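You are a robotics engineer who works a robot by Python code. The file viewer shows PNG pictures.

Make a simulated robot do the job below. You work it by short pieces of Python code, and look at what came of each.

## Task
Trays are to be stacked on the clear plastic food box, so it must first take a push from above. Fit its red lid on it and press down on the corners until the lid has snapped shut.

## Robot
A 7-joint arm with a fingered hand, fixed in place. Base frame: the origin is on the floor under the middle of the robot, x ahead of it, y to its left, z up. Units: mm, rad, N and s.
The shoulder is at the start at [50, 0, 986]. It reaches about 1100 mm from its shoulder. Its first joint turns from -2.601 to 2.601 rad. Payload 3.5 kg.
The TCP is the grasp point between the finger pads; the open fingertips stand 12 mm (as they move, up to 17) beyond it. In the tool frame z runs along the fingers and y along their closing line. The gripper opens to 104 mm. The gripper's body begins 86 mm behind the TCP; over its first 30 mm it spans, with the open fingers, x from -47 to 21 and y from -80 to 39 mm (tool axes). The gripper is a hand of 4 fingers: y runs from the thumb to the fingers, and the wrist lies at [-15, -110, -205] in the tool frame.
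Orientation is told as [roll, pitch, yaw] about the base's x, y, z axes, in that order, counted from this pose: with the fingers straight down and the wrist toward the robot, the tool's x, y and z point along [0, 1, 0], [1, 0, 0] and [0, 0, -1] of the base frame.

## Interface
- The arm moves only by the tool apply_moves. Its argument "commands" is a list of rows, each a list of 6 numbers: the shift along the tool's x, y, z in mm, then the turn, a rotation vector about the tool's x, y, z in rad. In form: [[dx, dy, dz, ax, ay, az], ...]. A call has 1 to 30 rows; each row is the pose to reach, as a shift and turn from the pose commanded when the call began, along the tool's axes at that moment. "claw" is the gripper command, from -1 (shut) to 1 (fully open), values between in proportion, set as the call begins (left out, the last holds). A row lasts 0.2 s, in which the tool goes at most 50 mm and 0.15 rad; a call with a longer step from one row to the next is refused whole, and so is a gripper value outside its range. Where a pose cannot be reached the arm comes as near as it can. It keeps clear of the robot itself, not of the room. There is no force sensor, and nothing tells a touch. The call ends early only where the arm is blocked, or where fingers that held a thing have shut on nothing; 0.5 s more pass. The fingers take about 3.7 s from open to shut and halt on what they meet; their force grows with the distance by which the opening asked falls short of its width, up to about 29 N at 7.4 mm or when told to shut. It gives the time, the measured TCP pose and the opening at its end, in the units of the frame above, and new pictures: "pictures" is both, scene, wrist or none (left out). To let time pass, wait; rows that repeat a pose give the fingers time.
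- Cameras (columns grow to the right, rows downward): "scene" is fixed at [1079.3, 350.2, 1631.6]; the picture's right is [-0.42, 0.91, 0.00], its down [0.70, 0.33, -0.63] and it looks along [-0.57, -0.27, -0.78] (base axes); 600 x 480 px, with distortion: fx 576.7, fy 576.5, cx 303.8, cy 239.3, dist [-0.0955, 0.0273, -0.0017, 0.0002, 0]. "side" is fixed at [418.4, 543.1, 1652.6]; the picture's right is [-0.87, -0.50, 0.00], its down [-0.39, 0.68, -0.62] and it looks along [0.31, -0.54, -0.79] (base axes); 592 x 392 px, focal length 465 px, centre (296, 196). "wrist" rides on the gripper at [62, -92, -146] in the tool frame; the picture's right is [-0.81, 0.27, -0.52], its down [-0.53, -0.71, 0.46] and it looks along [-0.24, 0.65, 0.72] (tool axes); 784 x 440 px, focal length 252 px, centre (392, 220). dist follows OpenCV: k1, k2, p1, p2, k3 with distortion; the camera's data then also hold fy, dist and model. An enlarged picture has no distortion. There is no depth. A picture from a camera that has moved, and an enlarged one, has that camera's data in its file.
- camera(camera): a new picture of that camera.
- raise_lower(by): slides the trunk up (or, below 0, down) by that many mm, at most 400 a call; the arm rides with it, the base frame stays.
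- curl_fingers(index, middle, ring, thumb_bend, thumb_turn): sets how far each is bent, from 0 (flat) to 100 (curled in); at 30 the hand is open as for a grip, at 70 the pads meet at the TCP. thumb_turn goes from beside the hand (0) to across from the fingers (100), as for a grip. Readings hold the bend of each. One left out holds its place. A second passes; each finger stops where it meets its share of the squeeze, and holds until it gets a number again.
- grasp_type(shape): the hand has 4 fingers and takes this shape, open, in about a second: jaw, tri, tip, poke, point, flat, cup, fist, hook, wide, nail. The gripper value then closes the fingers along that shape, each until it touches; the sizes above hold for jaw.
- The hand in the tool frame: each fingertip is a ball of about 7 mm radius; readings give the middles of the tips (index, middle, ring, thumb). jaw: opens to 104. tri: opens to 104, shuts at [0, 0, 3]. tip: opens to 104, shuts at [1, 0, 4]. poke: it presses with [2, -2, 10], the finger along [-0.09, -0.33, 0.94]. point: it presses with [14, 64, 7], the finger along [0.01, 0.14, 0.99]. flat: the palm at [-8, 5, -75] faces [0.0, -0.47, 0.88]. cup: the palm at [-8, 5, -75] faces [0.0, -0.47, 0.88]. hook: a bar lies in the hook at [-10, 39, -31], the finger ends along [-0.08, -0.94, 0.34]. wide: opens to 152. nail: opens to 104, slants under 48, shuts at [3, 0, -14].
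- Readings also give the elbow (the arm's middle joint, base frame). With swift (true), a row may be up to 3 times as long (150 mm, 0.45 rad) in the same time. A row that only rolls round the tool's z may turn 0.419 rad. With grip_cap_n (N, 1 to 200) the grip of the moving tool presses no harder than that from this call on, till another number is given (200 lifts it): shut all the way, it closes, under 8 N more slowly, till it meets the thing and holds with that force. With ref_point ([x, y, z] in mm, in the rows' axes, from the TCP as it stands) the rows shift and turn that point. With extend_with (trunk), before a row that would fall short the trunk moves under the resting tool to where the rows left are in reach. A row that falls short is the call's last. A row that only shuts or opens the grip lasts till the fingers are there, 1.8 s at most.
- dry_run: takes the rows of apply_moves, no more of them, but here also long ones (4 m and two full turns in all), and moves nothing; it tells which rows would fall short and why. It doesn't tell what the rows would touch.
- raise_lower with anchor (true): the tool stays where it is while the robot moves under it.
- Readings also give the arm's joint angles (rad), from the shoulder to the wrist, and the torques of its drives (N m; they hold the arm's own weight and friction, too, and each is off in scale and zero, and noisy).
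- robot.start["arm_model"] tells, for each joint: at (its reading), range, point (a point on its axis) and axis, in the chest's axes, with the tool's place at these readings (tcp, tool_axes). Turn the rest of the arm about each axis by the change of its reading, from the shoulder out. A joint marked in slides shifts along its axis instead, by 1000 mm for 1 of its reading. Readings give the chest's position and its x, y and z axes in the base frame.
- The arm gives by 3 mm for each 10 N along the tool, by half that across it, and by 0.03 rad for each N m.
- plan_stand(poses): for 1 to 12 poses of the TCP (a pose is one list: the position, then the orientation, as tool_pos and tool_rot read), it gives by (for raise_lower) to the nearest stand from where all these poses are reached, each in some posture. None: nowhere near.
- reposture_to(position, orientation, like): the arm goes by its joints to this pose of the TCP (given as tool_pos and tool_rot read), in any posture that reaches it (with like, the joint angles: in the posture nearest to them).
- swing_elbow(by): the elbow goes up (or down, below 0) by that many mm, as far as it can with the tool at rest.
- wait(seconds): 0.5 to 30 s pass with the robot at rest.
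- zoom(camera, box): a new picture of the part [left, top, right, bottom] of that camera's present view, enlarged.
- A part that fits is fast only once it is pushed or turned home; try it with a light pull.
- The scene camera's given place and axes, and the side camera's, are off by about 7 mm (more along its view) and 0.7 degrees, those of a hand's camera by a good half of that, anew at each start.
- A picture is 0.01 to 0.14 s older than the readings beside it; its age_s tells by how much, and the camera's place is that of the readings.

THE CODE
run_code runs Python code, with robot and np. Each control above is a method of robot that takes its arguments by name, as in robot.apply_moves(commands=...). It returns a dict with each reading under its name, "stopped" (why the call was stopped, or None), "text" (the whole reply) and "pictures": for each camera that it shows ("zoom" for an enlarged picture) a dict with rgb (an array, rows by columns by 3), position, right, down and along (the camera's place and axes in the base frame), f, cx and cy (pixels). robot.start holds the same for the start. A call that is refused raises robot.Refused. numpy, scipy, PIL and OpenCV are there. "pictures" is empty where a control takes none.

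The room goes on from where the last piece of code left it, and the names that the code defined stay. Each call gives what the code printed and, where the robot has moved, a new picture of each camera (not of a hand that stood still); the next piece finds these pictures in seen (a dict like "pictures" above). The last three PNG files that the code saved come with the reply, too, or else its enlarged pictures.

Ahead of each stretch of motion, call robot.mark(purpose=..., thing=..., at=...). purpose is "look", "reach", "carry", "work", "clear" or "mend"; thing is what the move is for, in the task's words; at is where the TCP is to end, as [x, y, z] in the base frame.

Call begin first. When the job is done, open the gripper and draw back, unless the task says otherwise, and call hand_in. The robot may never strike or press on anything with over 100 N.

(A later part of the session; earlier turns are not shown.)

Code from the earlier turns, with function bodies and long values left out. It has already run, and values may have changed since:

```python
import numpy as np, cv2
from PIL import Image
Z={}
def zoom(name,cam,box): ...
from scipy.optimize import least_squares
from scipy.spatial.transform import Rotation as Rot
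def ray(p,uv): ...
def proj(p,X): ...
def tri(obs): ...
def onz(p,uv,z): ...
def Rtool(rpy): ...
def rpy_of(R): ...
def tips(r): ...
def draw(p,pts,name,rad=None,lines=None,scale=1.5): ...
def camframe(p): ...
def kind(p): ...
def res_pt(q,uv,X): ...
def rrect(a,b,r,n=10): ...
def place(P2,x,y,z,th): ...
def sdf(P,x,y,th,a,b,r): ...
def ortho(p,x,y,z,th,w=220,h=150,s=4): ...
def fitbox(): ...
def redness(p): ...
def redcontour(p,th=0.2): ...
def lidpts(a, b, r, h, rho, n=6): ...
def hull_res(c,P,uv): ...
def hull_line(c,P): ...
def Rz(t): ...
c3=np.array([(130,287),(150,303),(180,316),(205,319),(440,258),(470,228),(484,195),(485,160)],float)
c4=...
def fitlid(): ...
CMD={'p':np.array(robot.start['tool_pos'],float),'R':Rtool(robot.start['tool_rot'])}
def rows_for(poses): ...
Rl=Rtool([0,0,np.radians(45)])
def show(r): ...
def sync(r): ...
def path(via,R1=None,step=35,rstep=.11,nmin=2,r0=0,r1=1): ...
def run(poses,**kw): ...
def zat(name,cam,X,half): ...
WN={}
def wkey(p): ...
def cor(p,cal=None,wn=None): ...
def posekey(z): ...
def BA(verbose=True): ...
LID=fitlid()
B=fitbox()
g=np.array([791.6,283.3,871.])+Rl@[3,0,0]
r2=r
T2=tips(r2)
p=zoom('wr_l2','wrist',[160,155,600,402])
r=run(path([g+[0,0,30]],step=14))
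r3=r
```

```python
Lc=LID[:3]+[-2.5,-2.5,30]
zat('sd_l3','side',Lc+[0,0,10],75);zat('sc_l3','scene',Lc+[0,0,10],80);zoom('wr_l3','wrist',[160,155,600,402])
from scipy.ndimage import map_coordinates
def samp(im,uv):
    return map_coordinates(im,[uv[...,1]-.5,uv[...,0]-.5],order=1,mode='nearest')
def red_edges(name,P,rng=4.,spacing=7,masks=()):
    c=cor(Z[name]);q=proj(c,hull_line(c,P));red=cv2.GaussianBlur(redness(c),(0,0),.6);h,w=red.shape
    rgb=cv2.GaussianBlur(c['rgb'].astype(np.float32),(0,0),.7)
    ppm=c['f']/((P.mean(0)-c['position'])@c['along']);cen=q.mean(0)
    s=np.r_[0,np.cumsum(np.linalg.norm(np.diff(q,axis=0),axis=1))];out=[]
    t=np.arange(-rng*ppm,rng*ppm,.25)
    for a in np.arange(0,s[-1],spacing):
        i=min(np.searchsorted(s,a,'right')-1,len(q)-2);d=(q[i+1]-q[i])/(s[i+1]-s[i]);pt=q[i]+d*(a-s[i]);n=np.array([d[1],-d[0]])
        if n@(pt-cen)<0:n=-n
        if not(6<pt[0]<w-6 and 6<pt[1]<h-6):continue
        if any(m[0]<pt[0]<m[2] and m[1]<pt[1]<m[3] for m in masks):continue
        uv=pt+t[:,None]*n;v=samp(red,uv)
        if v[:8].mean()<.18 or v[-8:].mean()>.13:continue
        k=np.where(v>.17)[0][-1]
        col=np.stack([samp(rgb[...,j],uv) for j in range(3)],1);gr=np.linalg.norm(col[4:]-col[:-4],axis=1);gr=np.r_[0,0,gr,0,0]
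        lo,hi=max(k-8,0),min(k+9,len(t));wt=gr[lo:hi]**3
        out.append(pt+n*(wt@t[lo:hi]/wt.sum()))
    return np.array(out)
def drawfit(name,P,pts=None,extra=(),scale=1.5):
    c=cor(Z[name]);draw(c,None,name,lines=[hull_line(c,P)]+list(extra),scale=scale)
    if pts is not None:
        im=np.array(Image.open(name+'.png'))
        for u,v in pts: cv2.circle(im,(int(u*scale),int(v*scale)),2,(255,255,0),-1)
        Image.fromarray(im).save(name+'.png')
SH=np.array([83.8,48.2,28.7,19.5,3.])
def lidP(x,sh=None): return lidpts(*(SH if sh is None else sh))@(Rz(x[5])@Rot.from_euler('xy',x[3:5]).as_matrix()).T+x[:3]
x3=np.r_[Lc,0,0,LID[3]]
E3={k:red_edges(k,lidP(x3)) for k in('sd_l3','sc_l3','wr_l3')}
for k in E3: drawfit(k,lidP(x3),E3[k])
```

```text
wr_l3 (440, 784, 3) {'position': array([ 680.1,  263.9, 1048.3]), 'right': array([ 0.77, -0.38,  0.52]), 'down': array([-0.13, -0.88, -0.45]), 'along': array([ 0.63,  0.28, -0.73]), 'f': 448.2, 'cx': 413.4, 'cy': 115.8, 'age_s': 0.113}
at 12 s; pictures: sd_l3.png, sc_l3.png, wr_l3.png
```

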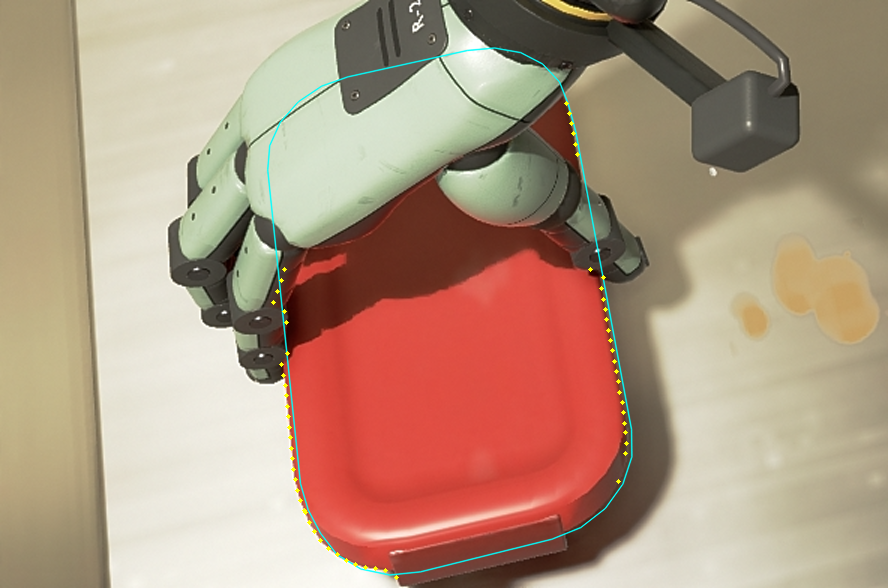

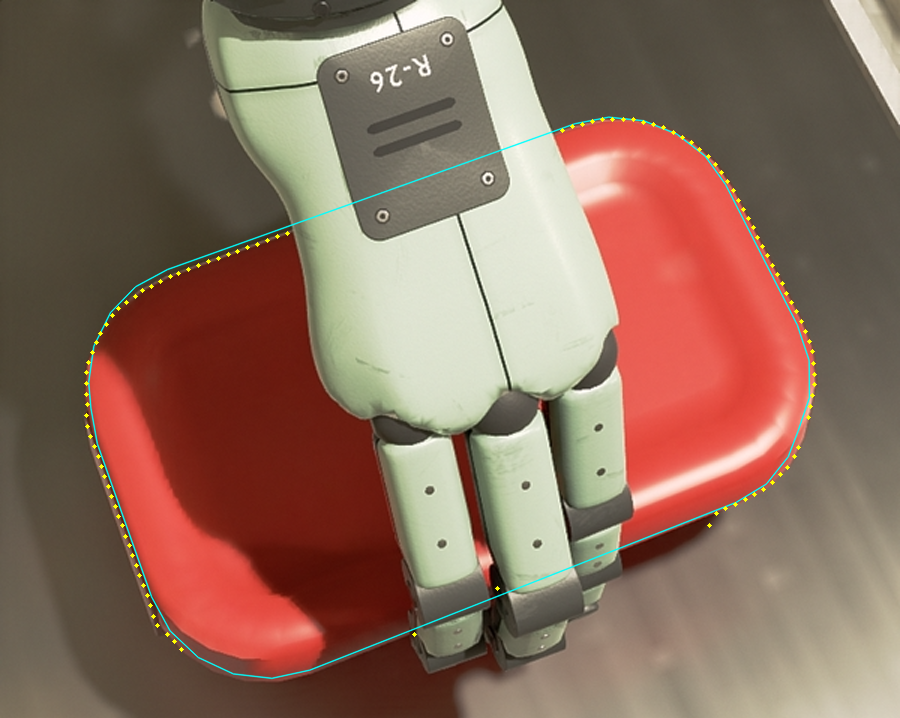

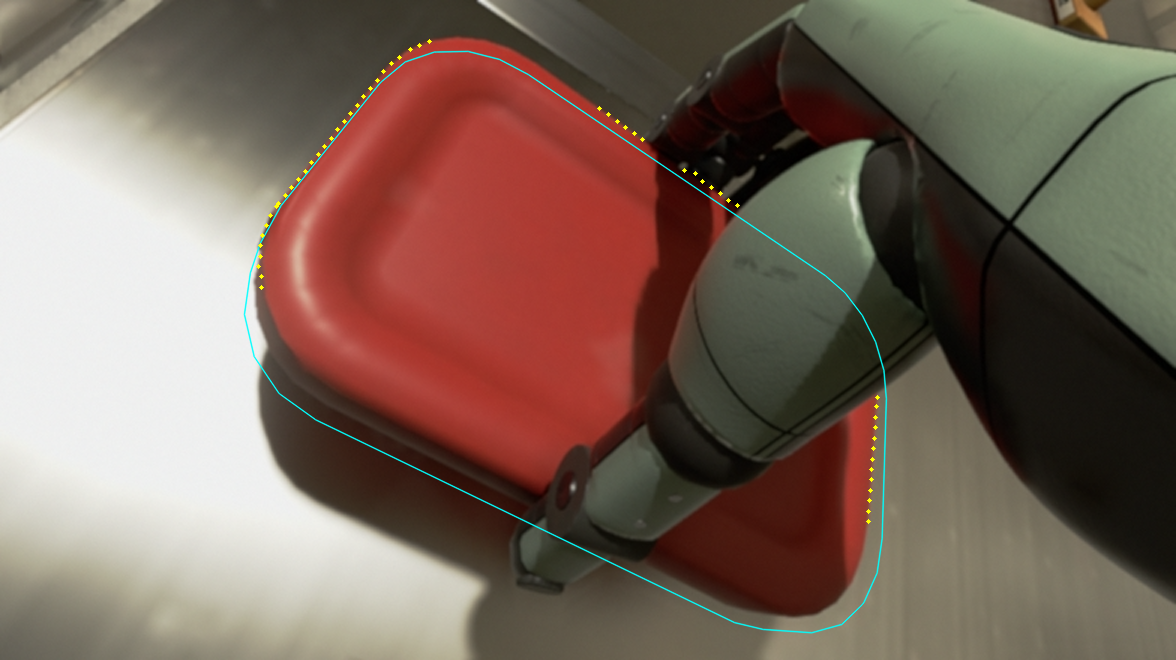

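```python
def gam(name,g=.6,scale=1):
    im=(255*(Z[name]['rgb']/255.)**g).astype(np.uint8)
    Image.fromarray(cv2.resize(im,None,fx=scale,fy=scale,interpolation=cv2.INTER_CUBIC)).save(name+'.png')
zoom('wr_a3','wrist',[200,220,420,344]);gam('wr_a3')
zoom('wr_b3','wrist',[270,300,520,440]);gam('wr_b3')
zoom('sd_a3','side',[160,280,236,330]);gam('sd_a3')
```

```text
wr_a3 (440, 784, 3) {'position': array([ 680.1,  263.9, 1048.3]), 'right': array([ 0.77, -0.38,  0.52]), 'down': array([-0.13, -0.88, -0.45]), 'along': array([ 0.63,  0.28, -0.73]), 'f': 892.7, 'cx': 683.0, 'cy': 0.0, 'age_s': 0.113}
wr_b3 (440, 784, 3) {'position': array([ 680.1,  263.9, 1048.3]), 'right': array([ 0.77, -0.38,  0.52]), 'down': array([-0.13, -0.88, -0.45]), 'along': array([ 0.63,  0.28, -0.73]), 'f': 788.9, 'cx': 382.6, 'cy': -249.9, 'age_s': 0.113}
sd_a3 (392, 592, 3) {'position': array([ 418.4,  543.1, 1652.6]), 'right': array([-0.87, -0.5 ,  0.  ]), 'down': array([-0.39,  0.68, -0.62]), 'along': array([ 0.31, -0.54, -0.79]), 'f': 3621.3, 'cx': 1059.4, 'cy': -653.1, 'age_s': 0.114}
at 12 s; pictures: wr_a3.png, wr_b3.png, sd_a3.png
```

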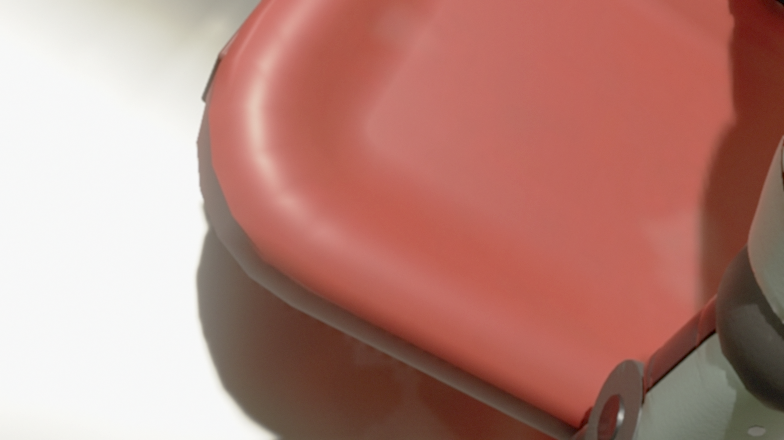

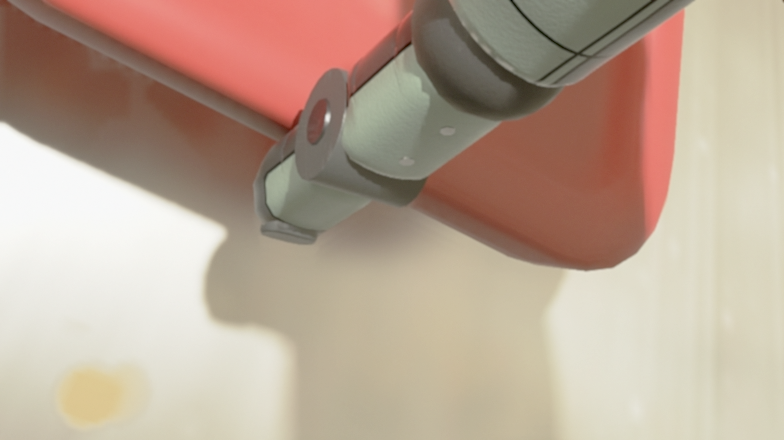

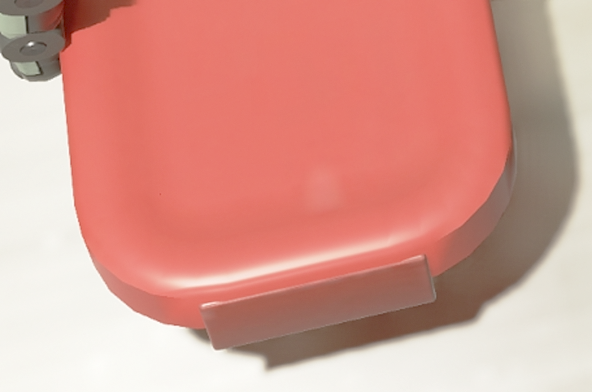

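```python
x0=np.r_[LID[:3],0,0,LID[3]]
D0=[('sc_lid',red_edges('sc_lid',lidP(x0),masks=[(0,285,230,480),(200,350,520,480)])),('sd_lid',red_edges('sd_lid',lidP(x0),masks=[(230,280,400,392)])),
    ('sd_lid2',np.repeat(c3[[0,1,2,3,4,5,6,7]],2,0)),('wr_lid',np.repeat(c4,2,0)),('wr_l1',red_edges('wr_l1',lidP(x0),masks=[(200,120,440,330)]))]
D3=[('sd_l3',red_edges('sd_l3',lidP(x3),masks=[(150,150,210,260),(255,330,400,392)])),('sc_l3',red_edges('sc_l3',lidP(x3),masks=[(0,270,115,430),(260,340,480,440)])),
    ('wr_l3',red_edges('wr_l3',lidP(x3),rng=8,masks=[(150,130,380,400)])),
    ('wr_a3',np.repeat(np.array([(197,143),(200,188),(216,236),(248,276),(293,306),(350,335),(420,369),(490,405),(550,435)],float),3,0)),
    ('wr_b3',np.repeat(np.array([(420,211),(470,236),(510,257),(545,266),(586,271),(616,266),(639,251),(656,229),(667,195),(674,150),(680,70)],float),3,0)),
    ('sd_a3',np.repeat(np.array([(108,287),(133,309),(163,324),(198,328),(436,276),(468,257),(494,230),(509,197),(514,163),(76,215),(93,260)],float),3,0))]
TB0=[('sd_lid2',0,(213,301)),('sd_lid2',1,(409,253)),('sd_lid2',2,(226,335)),('sd_lid2',3,(421,287)),('wr_lid',0,(155,174)),('wr_lid',1,(208,305)),('wr_lid',2,(124,209)),('wr_lid',3,(177,337))]
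TB3=[('sd_a3',0,(202,308)),('sd_a3',1,(425,258)),('sd_a3',2,(215,350)),('sd_a3',3,(436,301)),('wr_a3',1,(222,54)),('wr_a3',3,(202,99))]
def poseR(x): return Rz(x[5])@Rot.from_euler('xy',x[3:5]).as_matrix()
def tabpts(tb): u,w,z0,z1=tb; return np.array([[-u,w,z1],[-u,-w,z1],[-u,w,z0],[-u,-w,z0],[u,w,z1],[u,-w,z1],[u,w,z0],[u,-w,z0]])
def f(v,pr=False):
    sh=v[:5];tb=v[5:9];xa=np.r_[v[9:12],0,0,v[12]];xb=v[13:19];wn=dict(WN)
    wn[wkey(Z['wr_l3'])]=v[19:25];wn[wkey(Z['wr_l1'])]=WN[wkey(Z['wr_l1'])]+v[25:31];wn[wkey(Z['wr_lid'])]=WN[wkey(Z['wr_lid'])]+v[31:37]
    sg=np.array([1,1,1,.003,.003,.003])
    r=[v[19:25]/sg*.7,v[25:31]/sg*1.5,v[31:37]/sg*1.5]
    for x,D,TB in((xa,D0,TB0),(xb,D3,TB3)):
        P=lidP(x,sh);Tp=tabpts(tb)@poseR(x).T+x[:3]
        for k,uv in D:
            e=hull_res(cor(Z[k],None,wn),P,uv);r.append(e)
            if pr:print(k,len(e),e.mean().round(2),e.std().round(2))
        for k,i,uv in TB:
            e=res_pt(cor(Z[k],None,wn),uv,Tp[i]);r.append(2*e)
            if pr:print(k,i,e)
    return np.concatenate(r)
v0=np.r_[SH,86,24,-7,15,x0[:3],x0[5],x3,np.zeros(18)]
xs=np.ones(37);xs[[12,16,17,18,22,23,24,28,29,30,34,35,36]]=.01
sol=least_squares(f,v0,x_scale=xs,loss='soft_l1',f_scale=.7);v=sol.x;f(v,True)
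print('shape',v[:5],'tab',v[5:9],'\npose0',v[9:12],np.degrees(v[12]),'\npose3',v[13:16],np.degrees(v[16:19]),'\nwn',v[19:22],np.degrees(v[22:25]),v[25:28],v[31:34])
SH=v[:5].copy();TAB=v[5:9].copy();x3=v[13:19].copy();WN[wkey(Z['wr_l3'])]=v[19:25].copy()
for k in('sd_l3','sc_l3','wr_l3'): drawfit(k,lidP(x3))
```

```text
sc_lid 104 0.11 0.16
sd_lid 101 -0.16 0.15
sd_lid2 16 0.14 0.53
wr_lid 22 -0.1 0.42
wr_l1 60 -0.07 0.2
sd_lid2 0 [-0.65  0.42]
sd_lid2 1 [-0.48  0.1 ]
sd_lid2 2 [0.2  0.25]
sd_lid2 3 [-0.4  0.1]
wr_lid 0 [-0.51 -0.09]
wr_lid 1 [-0.03 -0.15]
wr_lid 2 [ 0.18 -0.03]
wr_lid 3 [-0.07 -0.02]
sd_l3 48 -0.12 0.39
sc_l3 84 0.17 0.22
wr_l3 91 -0.03 0.3
wr_a3 27 0.14 0.12
wr_b3 33 0.07 0.18
sd_a3 33 -0.04 0.14
sd_a3 0 [-0.35 -0.23]
sd_a3 1 [-0.23 -0.17]
sd_a3 2 [-0.01 -0.08]
sd_a3 3 [-0.46 -0.13]
wr_a3 1 [-0.43  0.64]
wr_a3 3 [0.05 0.36]
shape [84.04 48.08 28.22 15.87 -0.36] tab [84.25 24.41 -8.95 12.27] 
pose0 [791.5  283.3  860.53] -44.98588707548484 
pose3 [789.68 281.99 890.14] [  2.78   1.77 -45.11] 
wn [-0.4   0.42 -1.84] [ 0.29 -0.03 -0.03] [ 0.25 -0.34 -1.46] [-0.29  0.1  -0.1 ]
at 12 s; pictures: sd_l3.png, sc_l3.png, wr_l3.png
```

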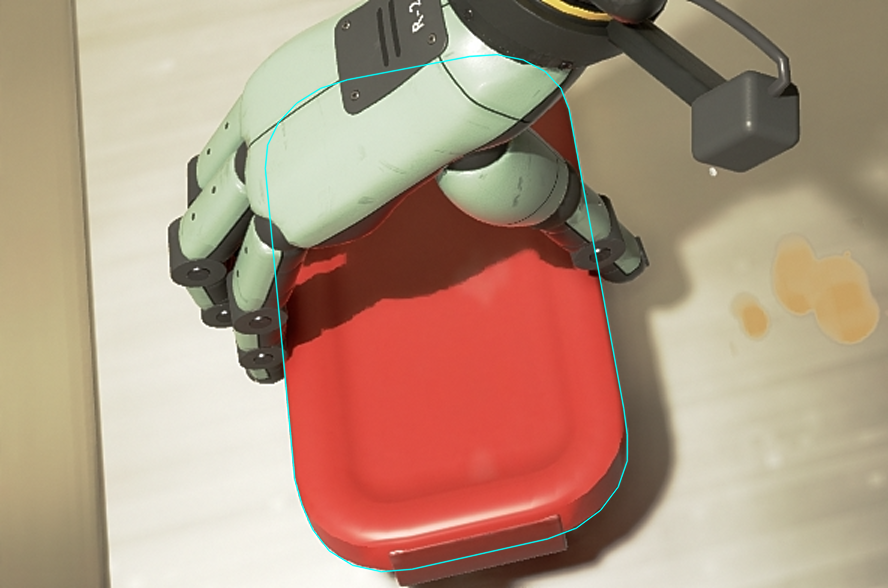

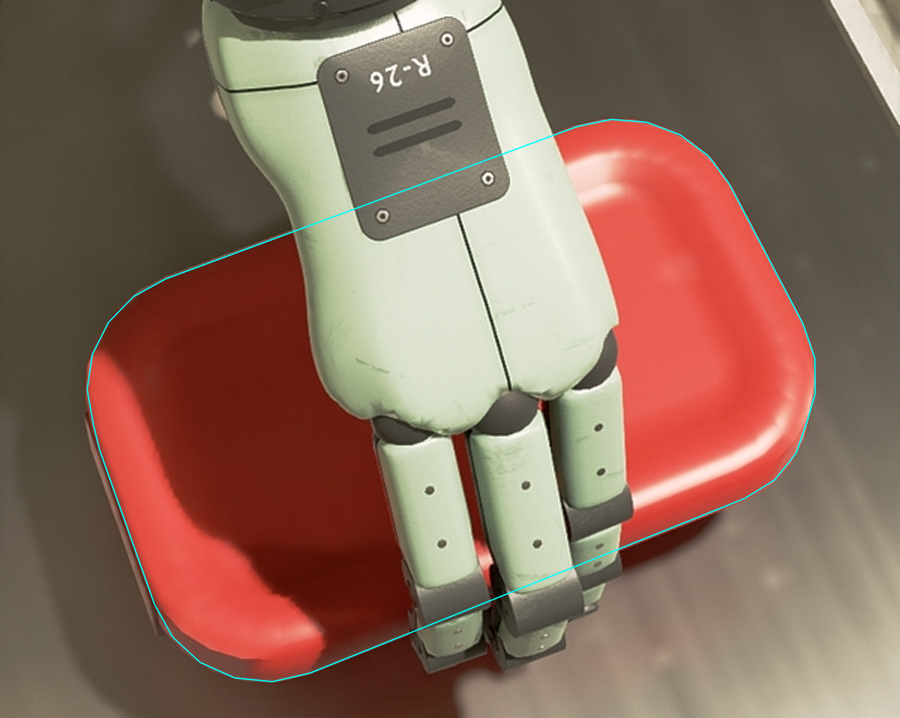

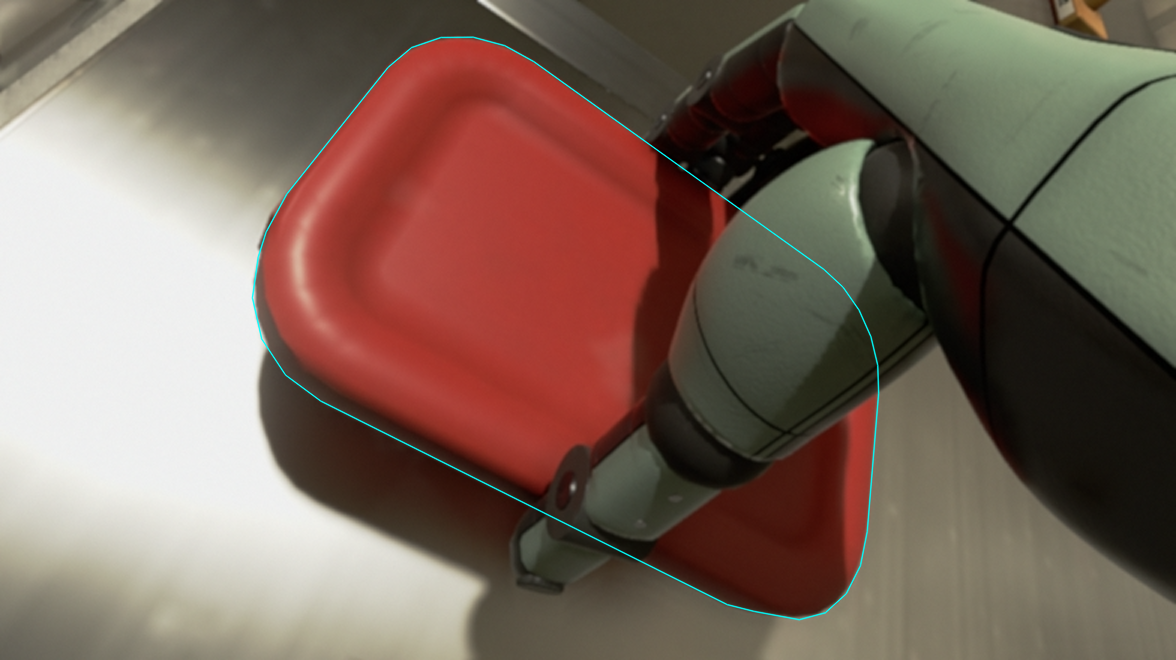

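```python
SH[4]=0.01
def rimpts(a,b,r,rho,hh=0.01,n=6):
    L=[]
    for t in np.linspace(-np.pi/2,np.pi/2,10):
        d=rho*(1-np.cos(t));L.append(np.c_[rrect(a-d,b-d,r-d,n),np.full(4*n,rho*np.sin(t)+np.sign(t)*hh)])
    return np.vstack(L)
def boxP(x): return rimpts(*x[4:8])@Rz(x[3]).T+x[:3]
def grad_edges(name,P,rng=1.5,spacing=5,masks=(),keep=None,thr=3):
    c=cor(Z[name]);q=proj(c,hull_line(c,P));g=cv2.GaussianBlur(c['rgb'].astype(np.float32).mean(2),(0,0),.8);h,w=g.shape
    ppm=c['f']/((P.mean(0)-c['position'])@c['along']);cen=q.mean(0)
    s=np.r_[0,np.cumsum(np.linalg.norm(np.diff(q,axis=0),axis=1))];out=[]
    t=np.arange(-rng*ppm,rng*ppm,.25)
    for a in np.arange(0,s[-1],spacing):
        i=min(np.searchsorted(s,a,'right')-1,len(q)-2);d=(q[i+1]-q[i])/(s[i+1]-s[i]);pt=q[i]+d*(a-s[i]);n=np.array([d[1],-d[0]])
        if n@(pt-cen)<0:n=-n
        if not(6<pt[0]<w-6 and 6<pt[1]<h-6):continue
        if any(m[0]<pt[0]<m[2] and m[1]<pt[1]<m[3] for m in masks):continue
        if keep is not None and not keep(pt):continue
        uv=pt+t[:,None]*n
        gr=np.mean([samp(g,uv+k*d-n)-samp(g,uv+k*d+n) for k in(-2,-1,0,1,2)],0);k=gr.argmax()
        if gr[k]<thr or k==0 or k==len(t)-1:continue
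        out.append(pt+n*t[k])
    return np.array(out)
BX=np.r_[B[0],B[1],B[6],B[2],81,45,26,2]
for it in range(2):
    EB={k:grad_edges(k,boxP(BX)) for k in('sc_box','sd_box')}
    fb=lambda x:np.concatenate([hull_res(cor(Z[k]),boxP(x),uv) for k,uv in EB.items()]+[[(x[7]-2)/.5]])
    sol=least_squares(fb,BX,x_scale=[1,1,1,.01,1,1,1,1],loss='soft_l1',f_scale=.3);BX=sol.x;print(BX,np.degrees(BX[3]),sol.fun.std())
for k in EB: drawfit(k,boxP(BX),EB[k],scale=2)
# lid in the tool frame
p3=np.array([790.0,284.9,902.2]);R3=Rtool([0,.003,.786])
LinT_p=R3.T@(x3[:3]-p3);LinT_R=R3.T@poseR(x3)
def tool_for_lid(pl,Rl_): 
    R=Rl_@LinT_R.T;return np.array(pl)-R@LinT_p,R
ph,Rh=tool_for_lid([BX[0],BX[1],935],Rz(BX[3]));print(LinT_p,ph,rpy_of(Rh).round(4).tolist())
```

```text
[751.28 -52.09 909.8   -0.25  80.75  45.25  26.22   1.99] -14.076951833230456 0.36445501268993247
[751.33 -52.17 909.74  -0.25  80.84  45.27  26.43   1.96] -14.093816487088336 0.3724794642386893
[-1.83 -2.25 12.07] [749.89 -48.86 946.88] [-0.0308, 0.0516, 1.3273]
at 12 s; pictures: sc_box.png, sd_box.png
```

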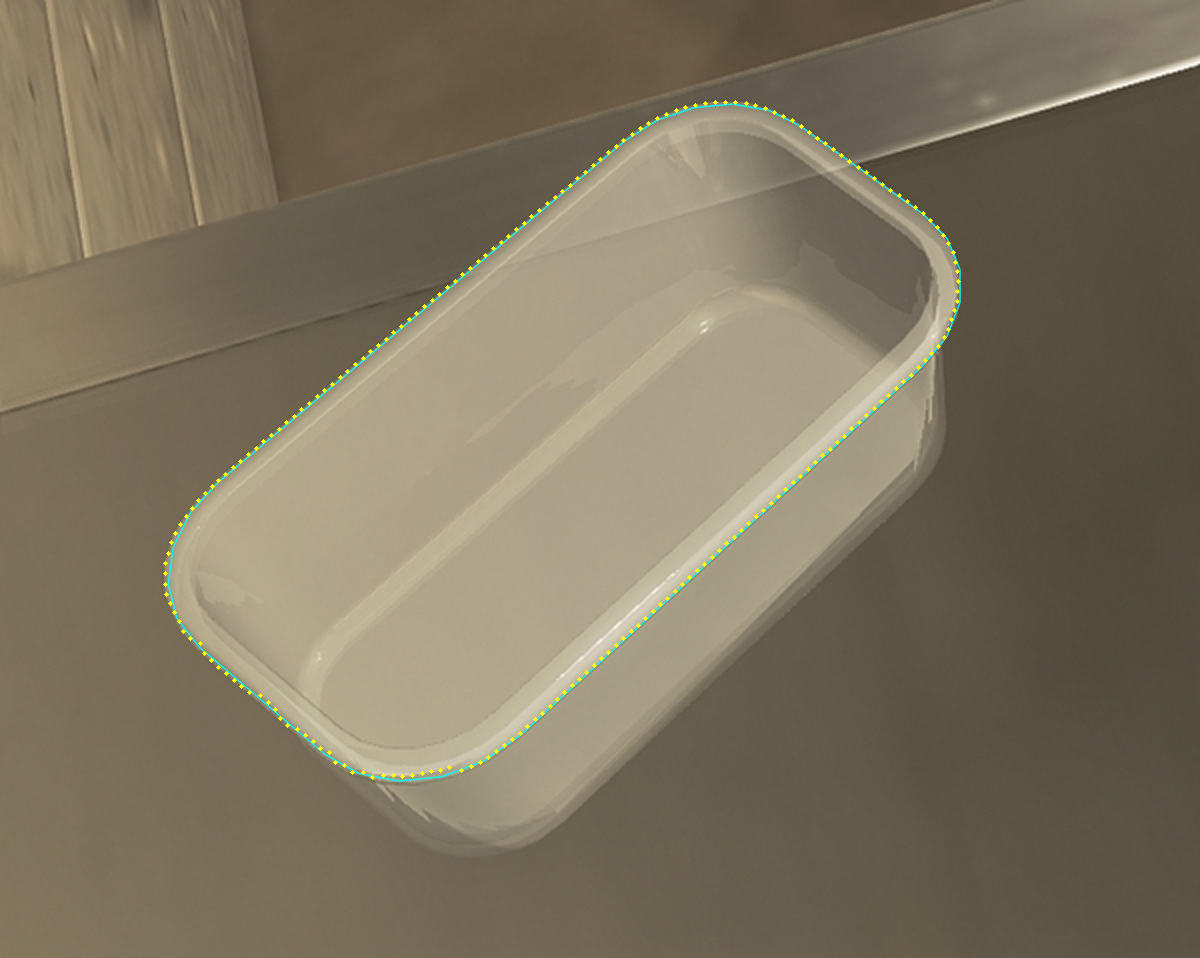

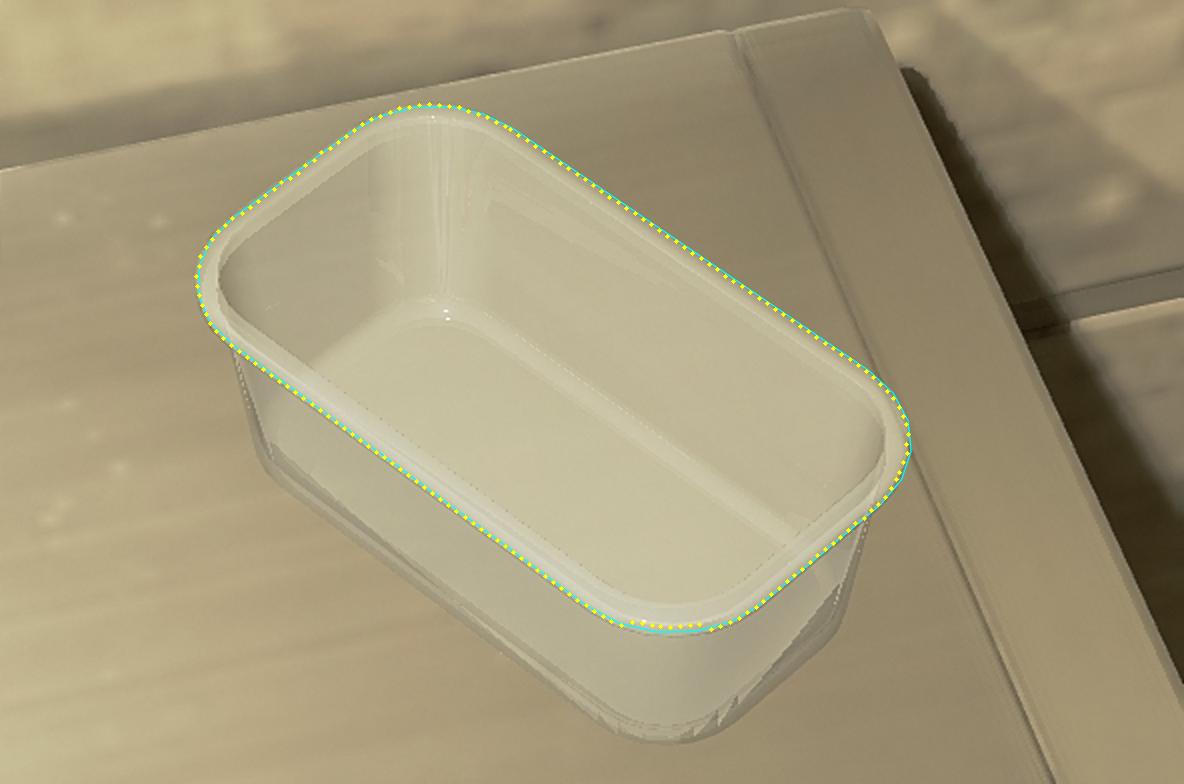

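```python
ps=path([[780,275,985],[745,-35,995],ph],Rh,step=38,r0=.1,r1=.9)
d=robot.dry_run(commands=rows_for(ps));print(d['text'],len(ps))
print(np.array([p for p,_ in ps]))
if 'would fall short' not in d['text']:
    r=run(ps);r4=r
```

```text
every row is in reach
fingertips at the last pose, as now bent (base frame): [[757.0, 0.0, 940.0], [774.0, -3.0, 940.0], [790.0, -7.0, 945.0], [737.0, -107.0, 947.0]] 14
[[787.75 282.47 915.17]
 [784.97 274.02 933.84]
 [781.22 257.17 952.98]
 [776.91 232.08 968.65]
 [772.45 201.25 979.56]
 [768.04 167.08 986.22]
 [763.79 131.36 989.52]
 [759.77  95.47 990.46]
 [756.08  60.57 989.73]
 [752.9   27.8  986.86]
 [750.46  -1.53 981.25]
 [749.05 -25.66 972.17]
 [748.95 -41.98 959.58]
 [749.89 -48.86 946.88]]
t 13.8 stopped stopped in row 10: the held thing left the tool; the commanded pose is now the measured one pos [756.6, 56.1, 990.7] rot [-0.022, 0.032, 1.189] w 75.3 | cmd [749.89 -48.86 946.88] [-0.0308, 0.0516, 1.3273]
  bend [42.0, 45.0, 45.0, 38.0, 99.0] tips [[5.2, 42.5, 4.3], [-11.1, 40.2, 3.8], [-27.0, 39.8, 0.1], [0.1, -49.2, 3.4]]
  q [0.066, 1.635, 0.14, 0.14, 0.578, -1.428, -1.285] tau [1.2, 22.37, 5.61, 0.93, 0.41, -0.09, -0.39] chest [-0.7, 0.4, 1153.8]
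time_s: 13.8
tool_pos: [756.6, 56.1, 990.7]
tool_rot: [-0.022, 0.032, 1.189]
grip_width: 75.3
shape: wide
bend: [42.0, 45.0, 45.0, 38.0, 99.0]
fingertips: [[5.2, 42.5, 4.3], [-11.1, 40.2, 3.8], [-27.0, 39.8, 0.1], [0.1, -49.2, 3.4]]
joint angles: [0.066, 1.635, 0.14, 0.14, 0.578, -1.428, -1.285]
joint torques: [1.2, 22.37, 5.61, 0.93, 0.41, -0.09, -0.39]
elbow: [624.7, -37.9, 1194.3]
joints allow a turn about the tool's z of: [3.142, -1.047]
trunk travel left (down, up): [-640.0, 70.0]
chest position: [-0.7, 0.4, 1153.8]
chest axes: [[1.0, 0.0002, 0.0002], [-0.0002, 1.0, -0.0003], [-0.0002, 0.0003, 1.0]]
stopped in row 10: the held thing left the tool; the commanded pose is now the measured one
at 14 s; pictures: scene, wrist, side
```

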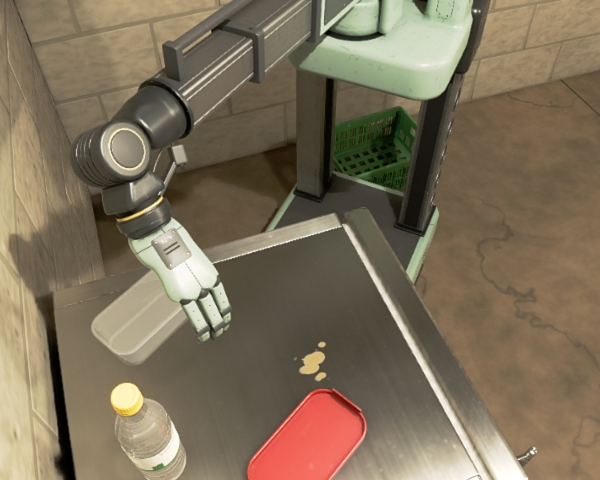

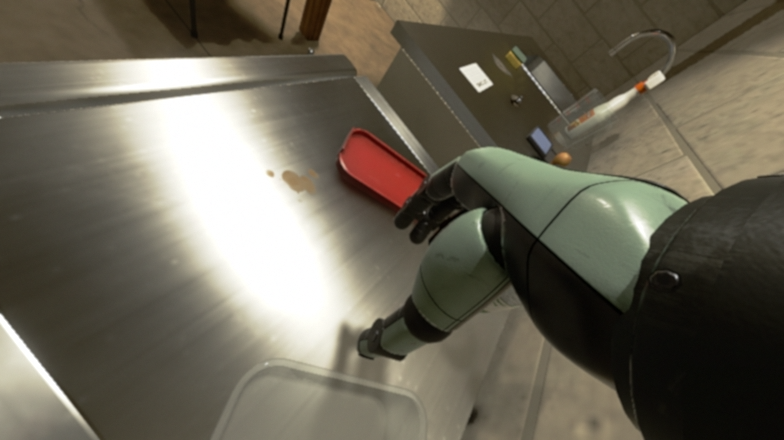

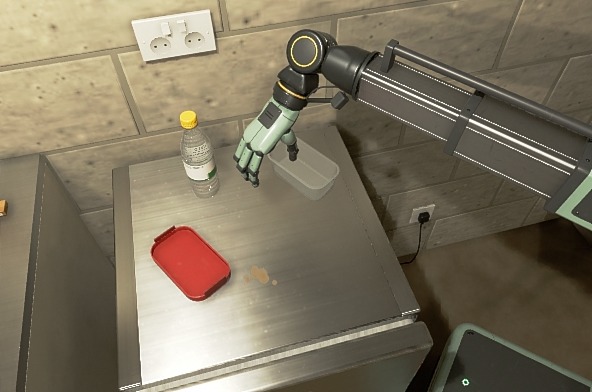

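```python
sync(r4)
zoom('sd_u','side',[130,220,255,303]);zoom('sc_u','scene',[235,370,375,480]);zoom('wr_u','wrist',[300,118,470,214])
```

```text
sd_u (392, 592, 3) {'position': array([ 418.4,  543.1, 1652.6]), 'right': array([-0.87, -0.5 ,  0.  ]), 'down': array([-0.39,  0.68, -0.62]), 'along': array([ 0.31, -0.54, -0.79]), 'f': 2195.7, 'cx': 784.8, 'cy': -113.3, 'age_s': 0.114}
sc_u (479, 600, 3) {'position': array([1079.3,  350.2, 1631.6]), 'right': array([-0.42,  0.91,  0.  ]), 'down': array([ 0.7 ,  0.33, -0.63]), 'along': array([-0.57, -0.27, -0.78]), 'f': 2418.2, 'cx': 294.7, 'cy': -551.8, 'age_s': 0.109}
wr_u (440, 784, 3) {'position': array([ 660.6,   -2.4, 1137. ]), 'right': array([ 0.85, -0.03,  0.53]), 'down': array([ 0.23, -0.88, -0.42]), 'along': array([ 0.47,  0.48, -0.74]), 'f': 1153.1, 'cx': 424.1, 'cy': 467.5, 'age_s': 0.112}
at 16 s; pictures: sd_u.png, sc_u.png, wr_u.png
```

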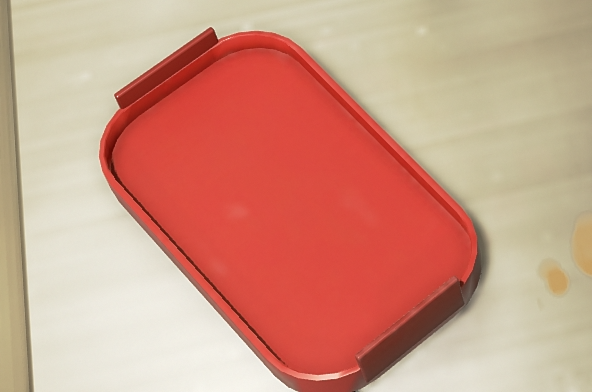

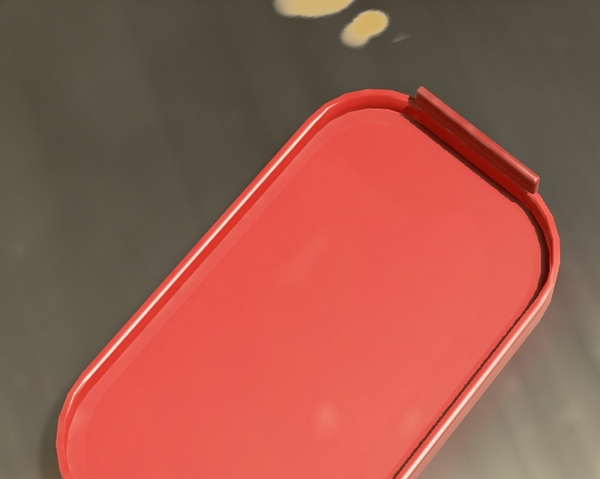

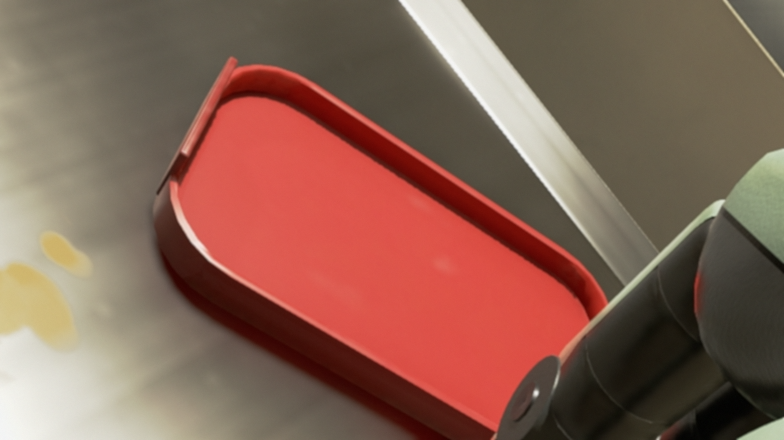

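```python
for n,ob in dict(a=[('sd_u',(358,357)),('sc_u',(538,179)),('wr_u',(233,58))],b=[('sd_u',(458,278)),('sc_u',(419,87)),('wr_u',(183,153))]).items():
    print(n,tri([(cor(Z[a]),b) for a,b in ob]))
print(onz(cor(Z['sd_u']),(116,95),877),onz(cor(Z['sd_u']),(212,28),877))
def intool(X,r): return Rtool(r['tool_rot']).T@(X-np.array(r['tool_pos']))
X,e=tri([(cor(Z['sd_l3']),(598/1.5,257/1.5)),(cor(Z['wr_b3']),(319,121))]);print('thumb IP rivet',intool(X,r3),e)
X,e=tri([(cor(Z['sd_l3']),(644/1.5,252/1.5)),(cor(Z['wr_b3']),(288,234))]);print('thumb nail',intool(X,r3),e)
X,e=tri([(cor(Z['sd_h']),(230/1.5,475/1.5)),(cor(Z['wr_f']),(193,139))]);print('index DIP p0',intool(X,robot.start),e)
X,e=tri([(cor(Z['sd_h']),(292/1.5,455/1.5)),(cor(Z['wr_f']),(297,57))]);print('index PIP p0',intool(X,robot.start),e)
T4=tips(r4)
p=zat('sd_h4','side',(T4[0]+T4[3])/2+[0,0,35],62);draw(cor(p),T4,'a',7,scale=2)
p=zat('sc_h4','scene',T4[1]+[0,0,30],55);draw(cor(p),T4,'b',7)
p=zoom('wr_h4','wrist',[260,170,600,375]);draw(cor(p),T4,'wr_h4',7)
```

```text
a (array([756.57, 297.46, 877.49]), [0.6, 0.3, 0.7])
b (array([743.08, 250.17, 877.49]), [0.3, 0.3, 0.5])
[918.77 251.18 877.  ] [905.46 204.31 877.  ]
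thumb IP rivet [  8.69 -52.88 -16.83] [0.2, 0.2]
thumb nail [ -0.71 -66.11   2.44] [0.3, 0.3]
index DIP p0 [ 12.96  52.47 -11.21] [0.4, 0.4]
index PIP p0 [ 15.18  43.5  -35.25] [0.3, 0.3]
wr_h4 (440, 784, 3) {'position': array([ 660.6,   -2.4, 1137. ]), 'right': array([ 0.85, -0.03,  0.53]), 'down': array([ 0.23, -0.88, -0.42]), 'along': array([ 0.47,  0.48, -0.74]), 'f': 540.0, 'cx': 310.4, 'cy': 107.3, 'age_s': 0.112}
at 16 s; pictures: a.png, b.png, wr_h4.png
```

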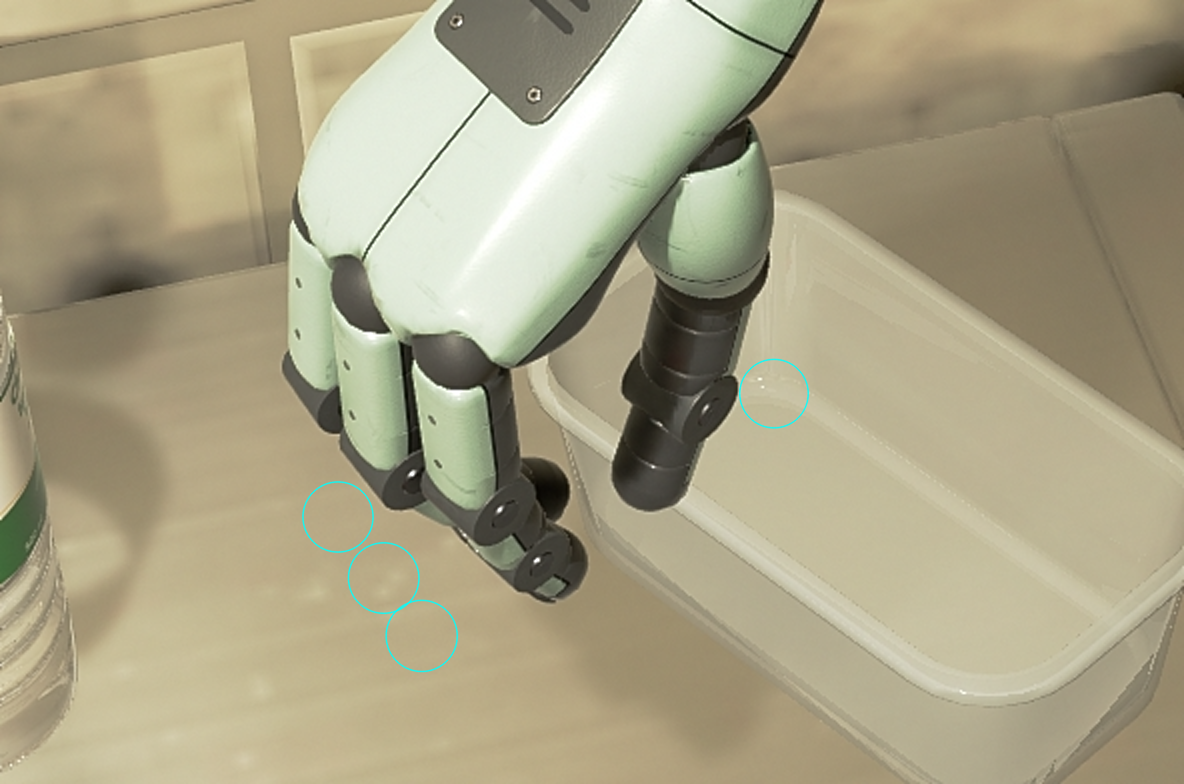

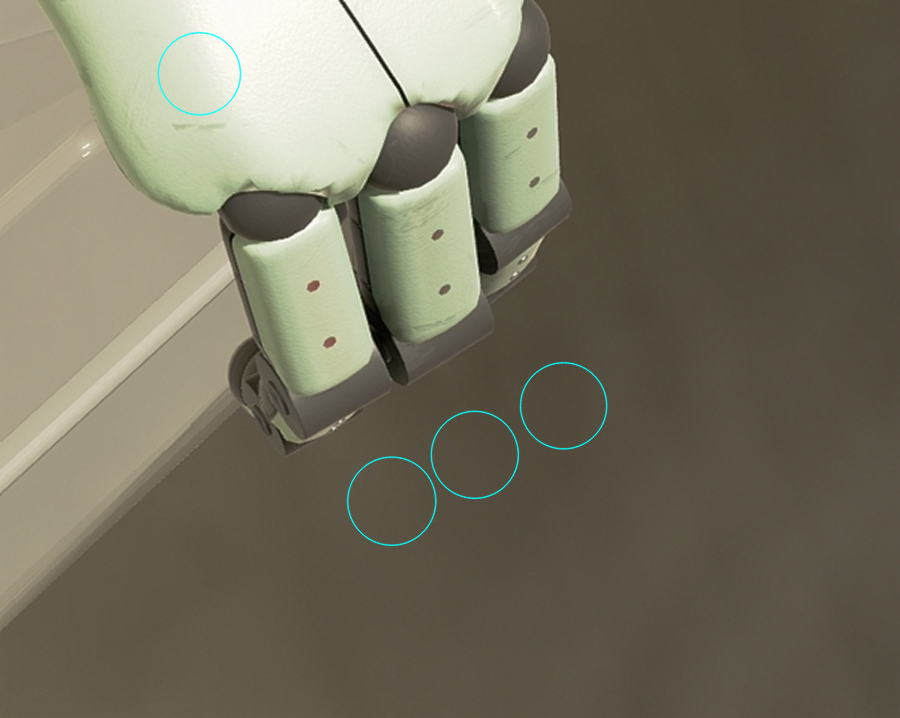

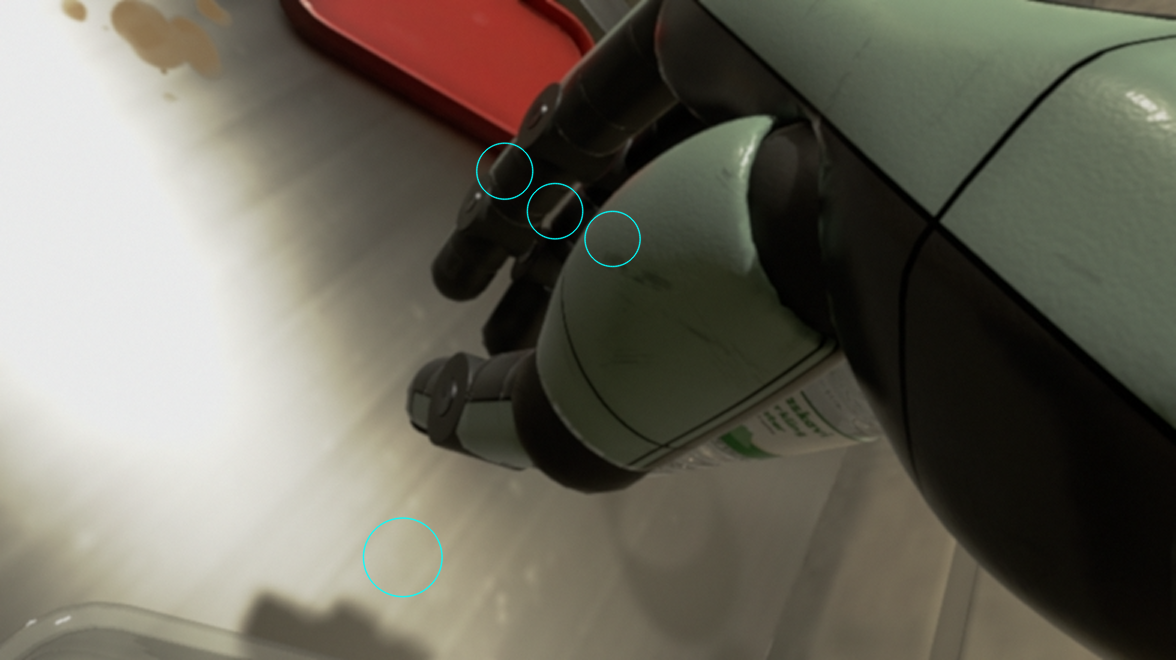

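```python
print('floor',tri([(cor(Z['sd_u']),(237,211)),(cor(Z['sc_u']),(326,417)),(cor(Z['wr_u']),(444,265))]))
print('floor',tri([(cor(Z['sd_u']),(220,268)),(cor(Z['sc_u']),(405,426)),(cor(Z['wr_u']),(420,203))]))
# in-hand motion between grip and first lift, from the hand camera
ea=red_edges('wr_l2',lidP(x3-np.r_[0,0,30,0,0,0]),rng=6,masks=[(150,130,380,400)]);eb=red_edges('wr_l3',lidP(x3),rng=6,masks=[(150,130,380,400)])
D2=[('sd_l2',red_edges('sd_l2',lidP(x3-np.r_[0,0,30,0,0,0]),masks=[(150,150,215,260),(255,320,400,392)])),('sc_l2',red_edges('sc_l2',lidP(x3-np.r_[0,0,30,0,0,0]),masks=[(0,290,125,460),(260,360,500,480)]))]
def f2(x):
    r=[hull_res(cor(Z[k]),lidP(x),uv) for k,uv in D2]
    Tp=tabpts(TAB)@poseR(x).T+x[:3]
    r+=[2*res_pt(cor(Z['sd_l2']),np.array(uv)/1.5,Tp[i]) for i,uv in enumerate([(402,535),(567,498),(412,565),(575,528)])]
    return np.concatenate(r)
s=least_squares(f2,x3-np.r_[0,0,30,0,0,0],x_scale=[1,1,1,.01,.01,.01],loss='soft_l1',f_scale=.5);print('pose2',s.x[:3],np.degrees(s.x[3:]),s.fun.std())
a=Z['wr_l2']['rgb'].astype(int);b=Z['wr_l3']['rgb'].astype(int)
Image.fromarray(cv2.resize(np.clip(128+2*(b-a),0,255).astype(np.uint8),None,fx=1.5,fy=1.5)).save('d.png')
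zat('sc_ut','scene',np.array([750,274,868.]),40);gam('sc_ut',.8,1.5)
zat('wr_ut','wrist',np.array([755,274,868.]),55);gam('wr_ut',.7,1.5)
```

```text
floor (array([848.51, 263.16, 858.19]), [0.6, 0.4, 0.8])
floor (array([839.36, 287.24, 857.25]), [0.4, 1.6, 1.5])
pose2 [789.02 281.1  861.8 ] [  2.33   0.04 -45.18] 0.6491976012459185
at 16 s; pictures: d.png, sc_ut.png, wr_ut.png
```

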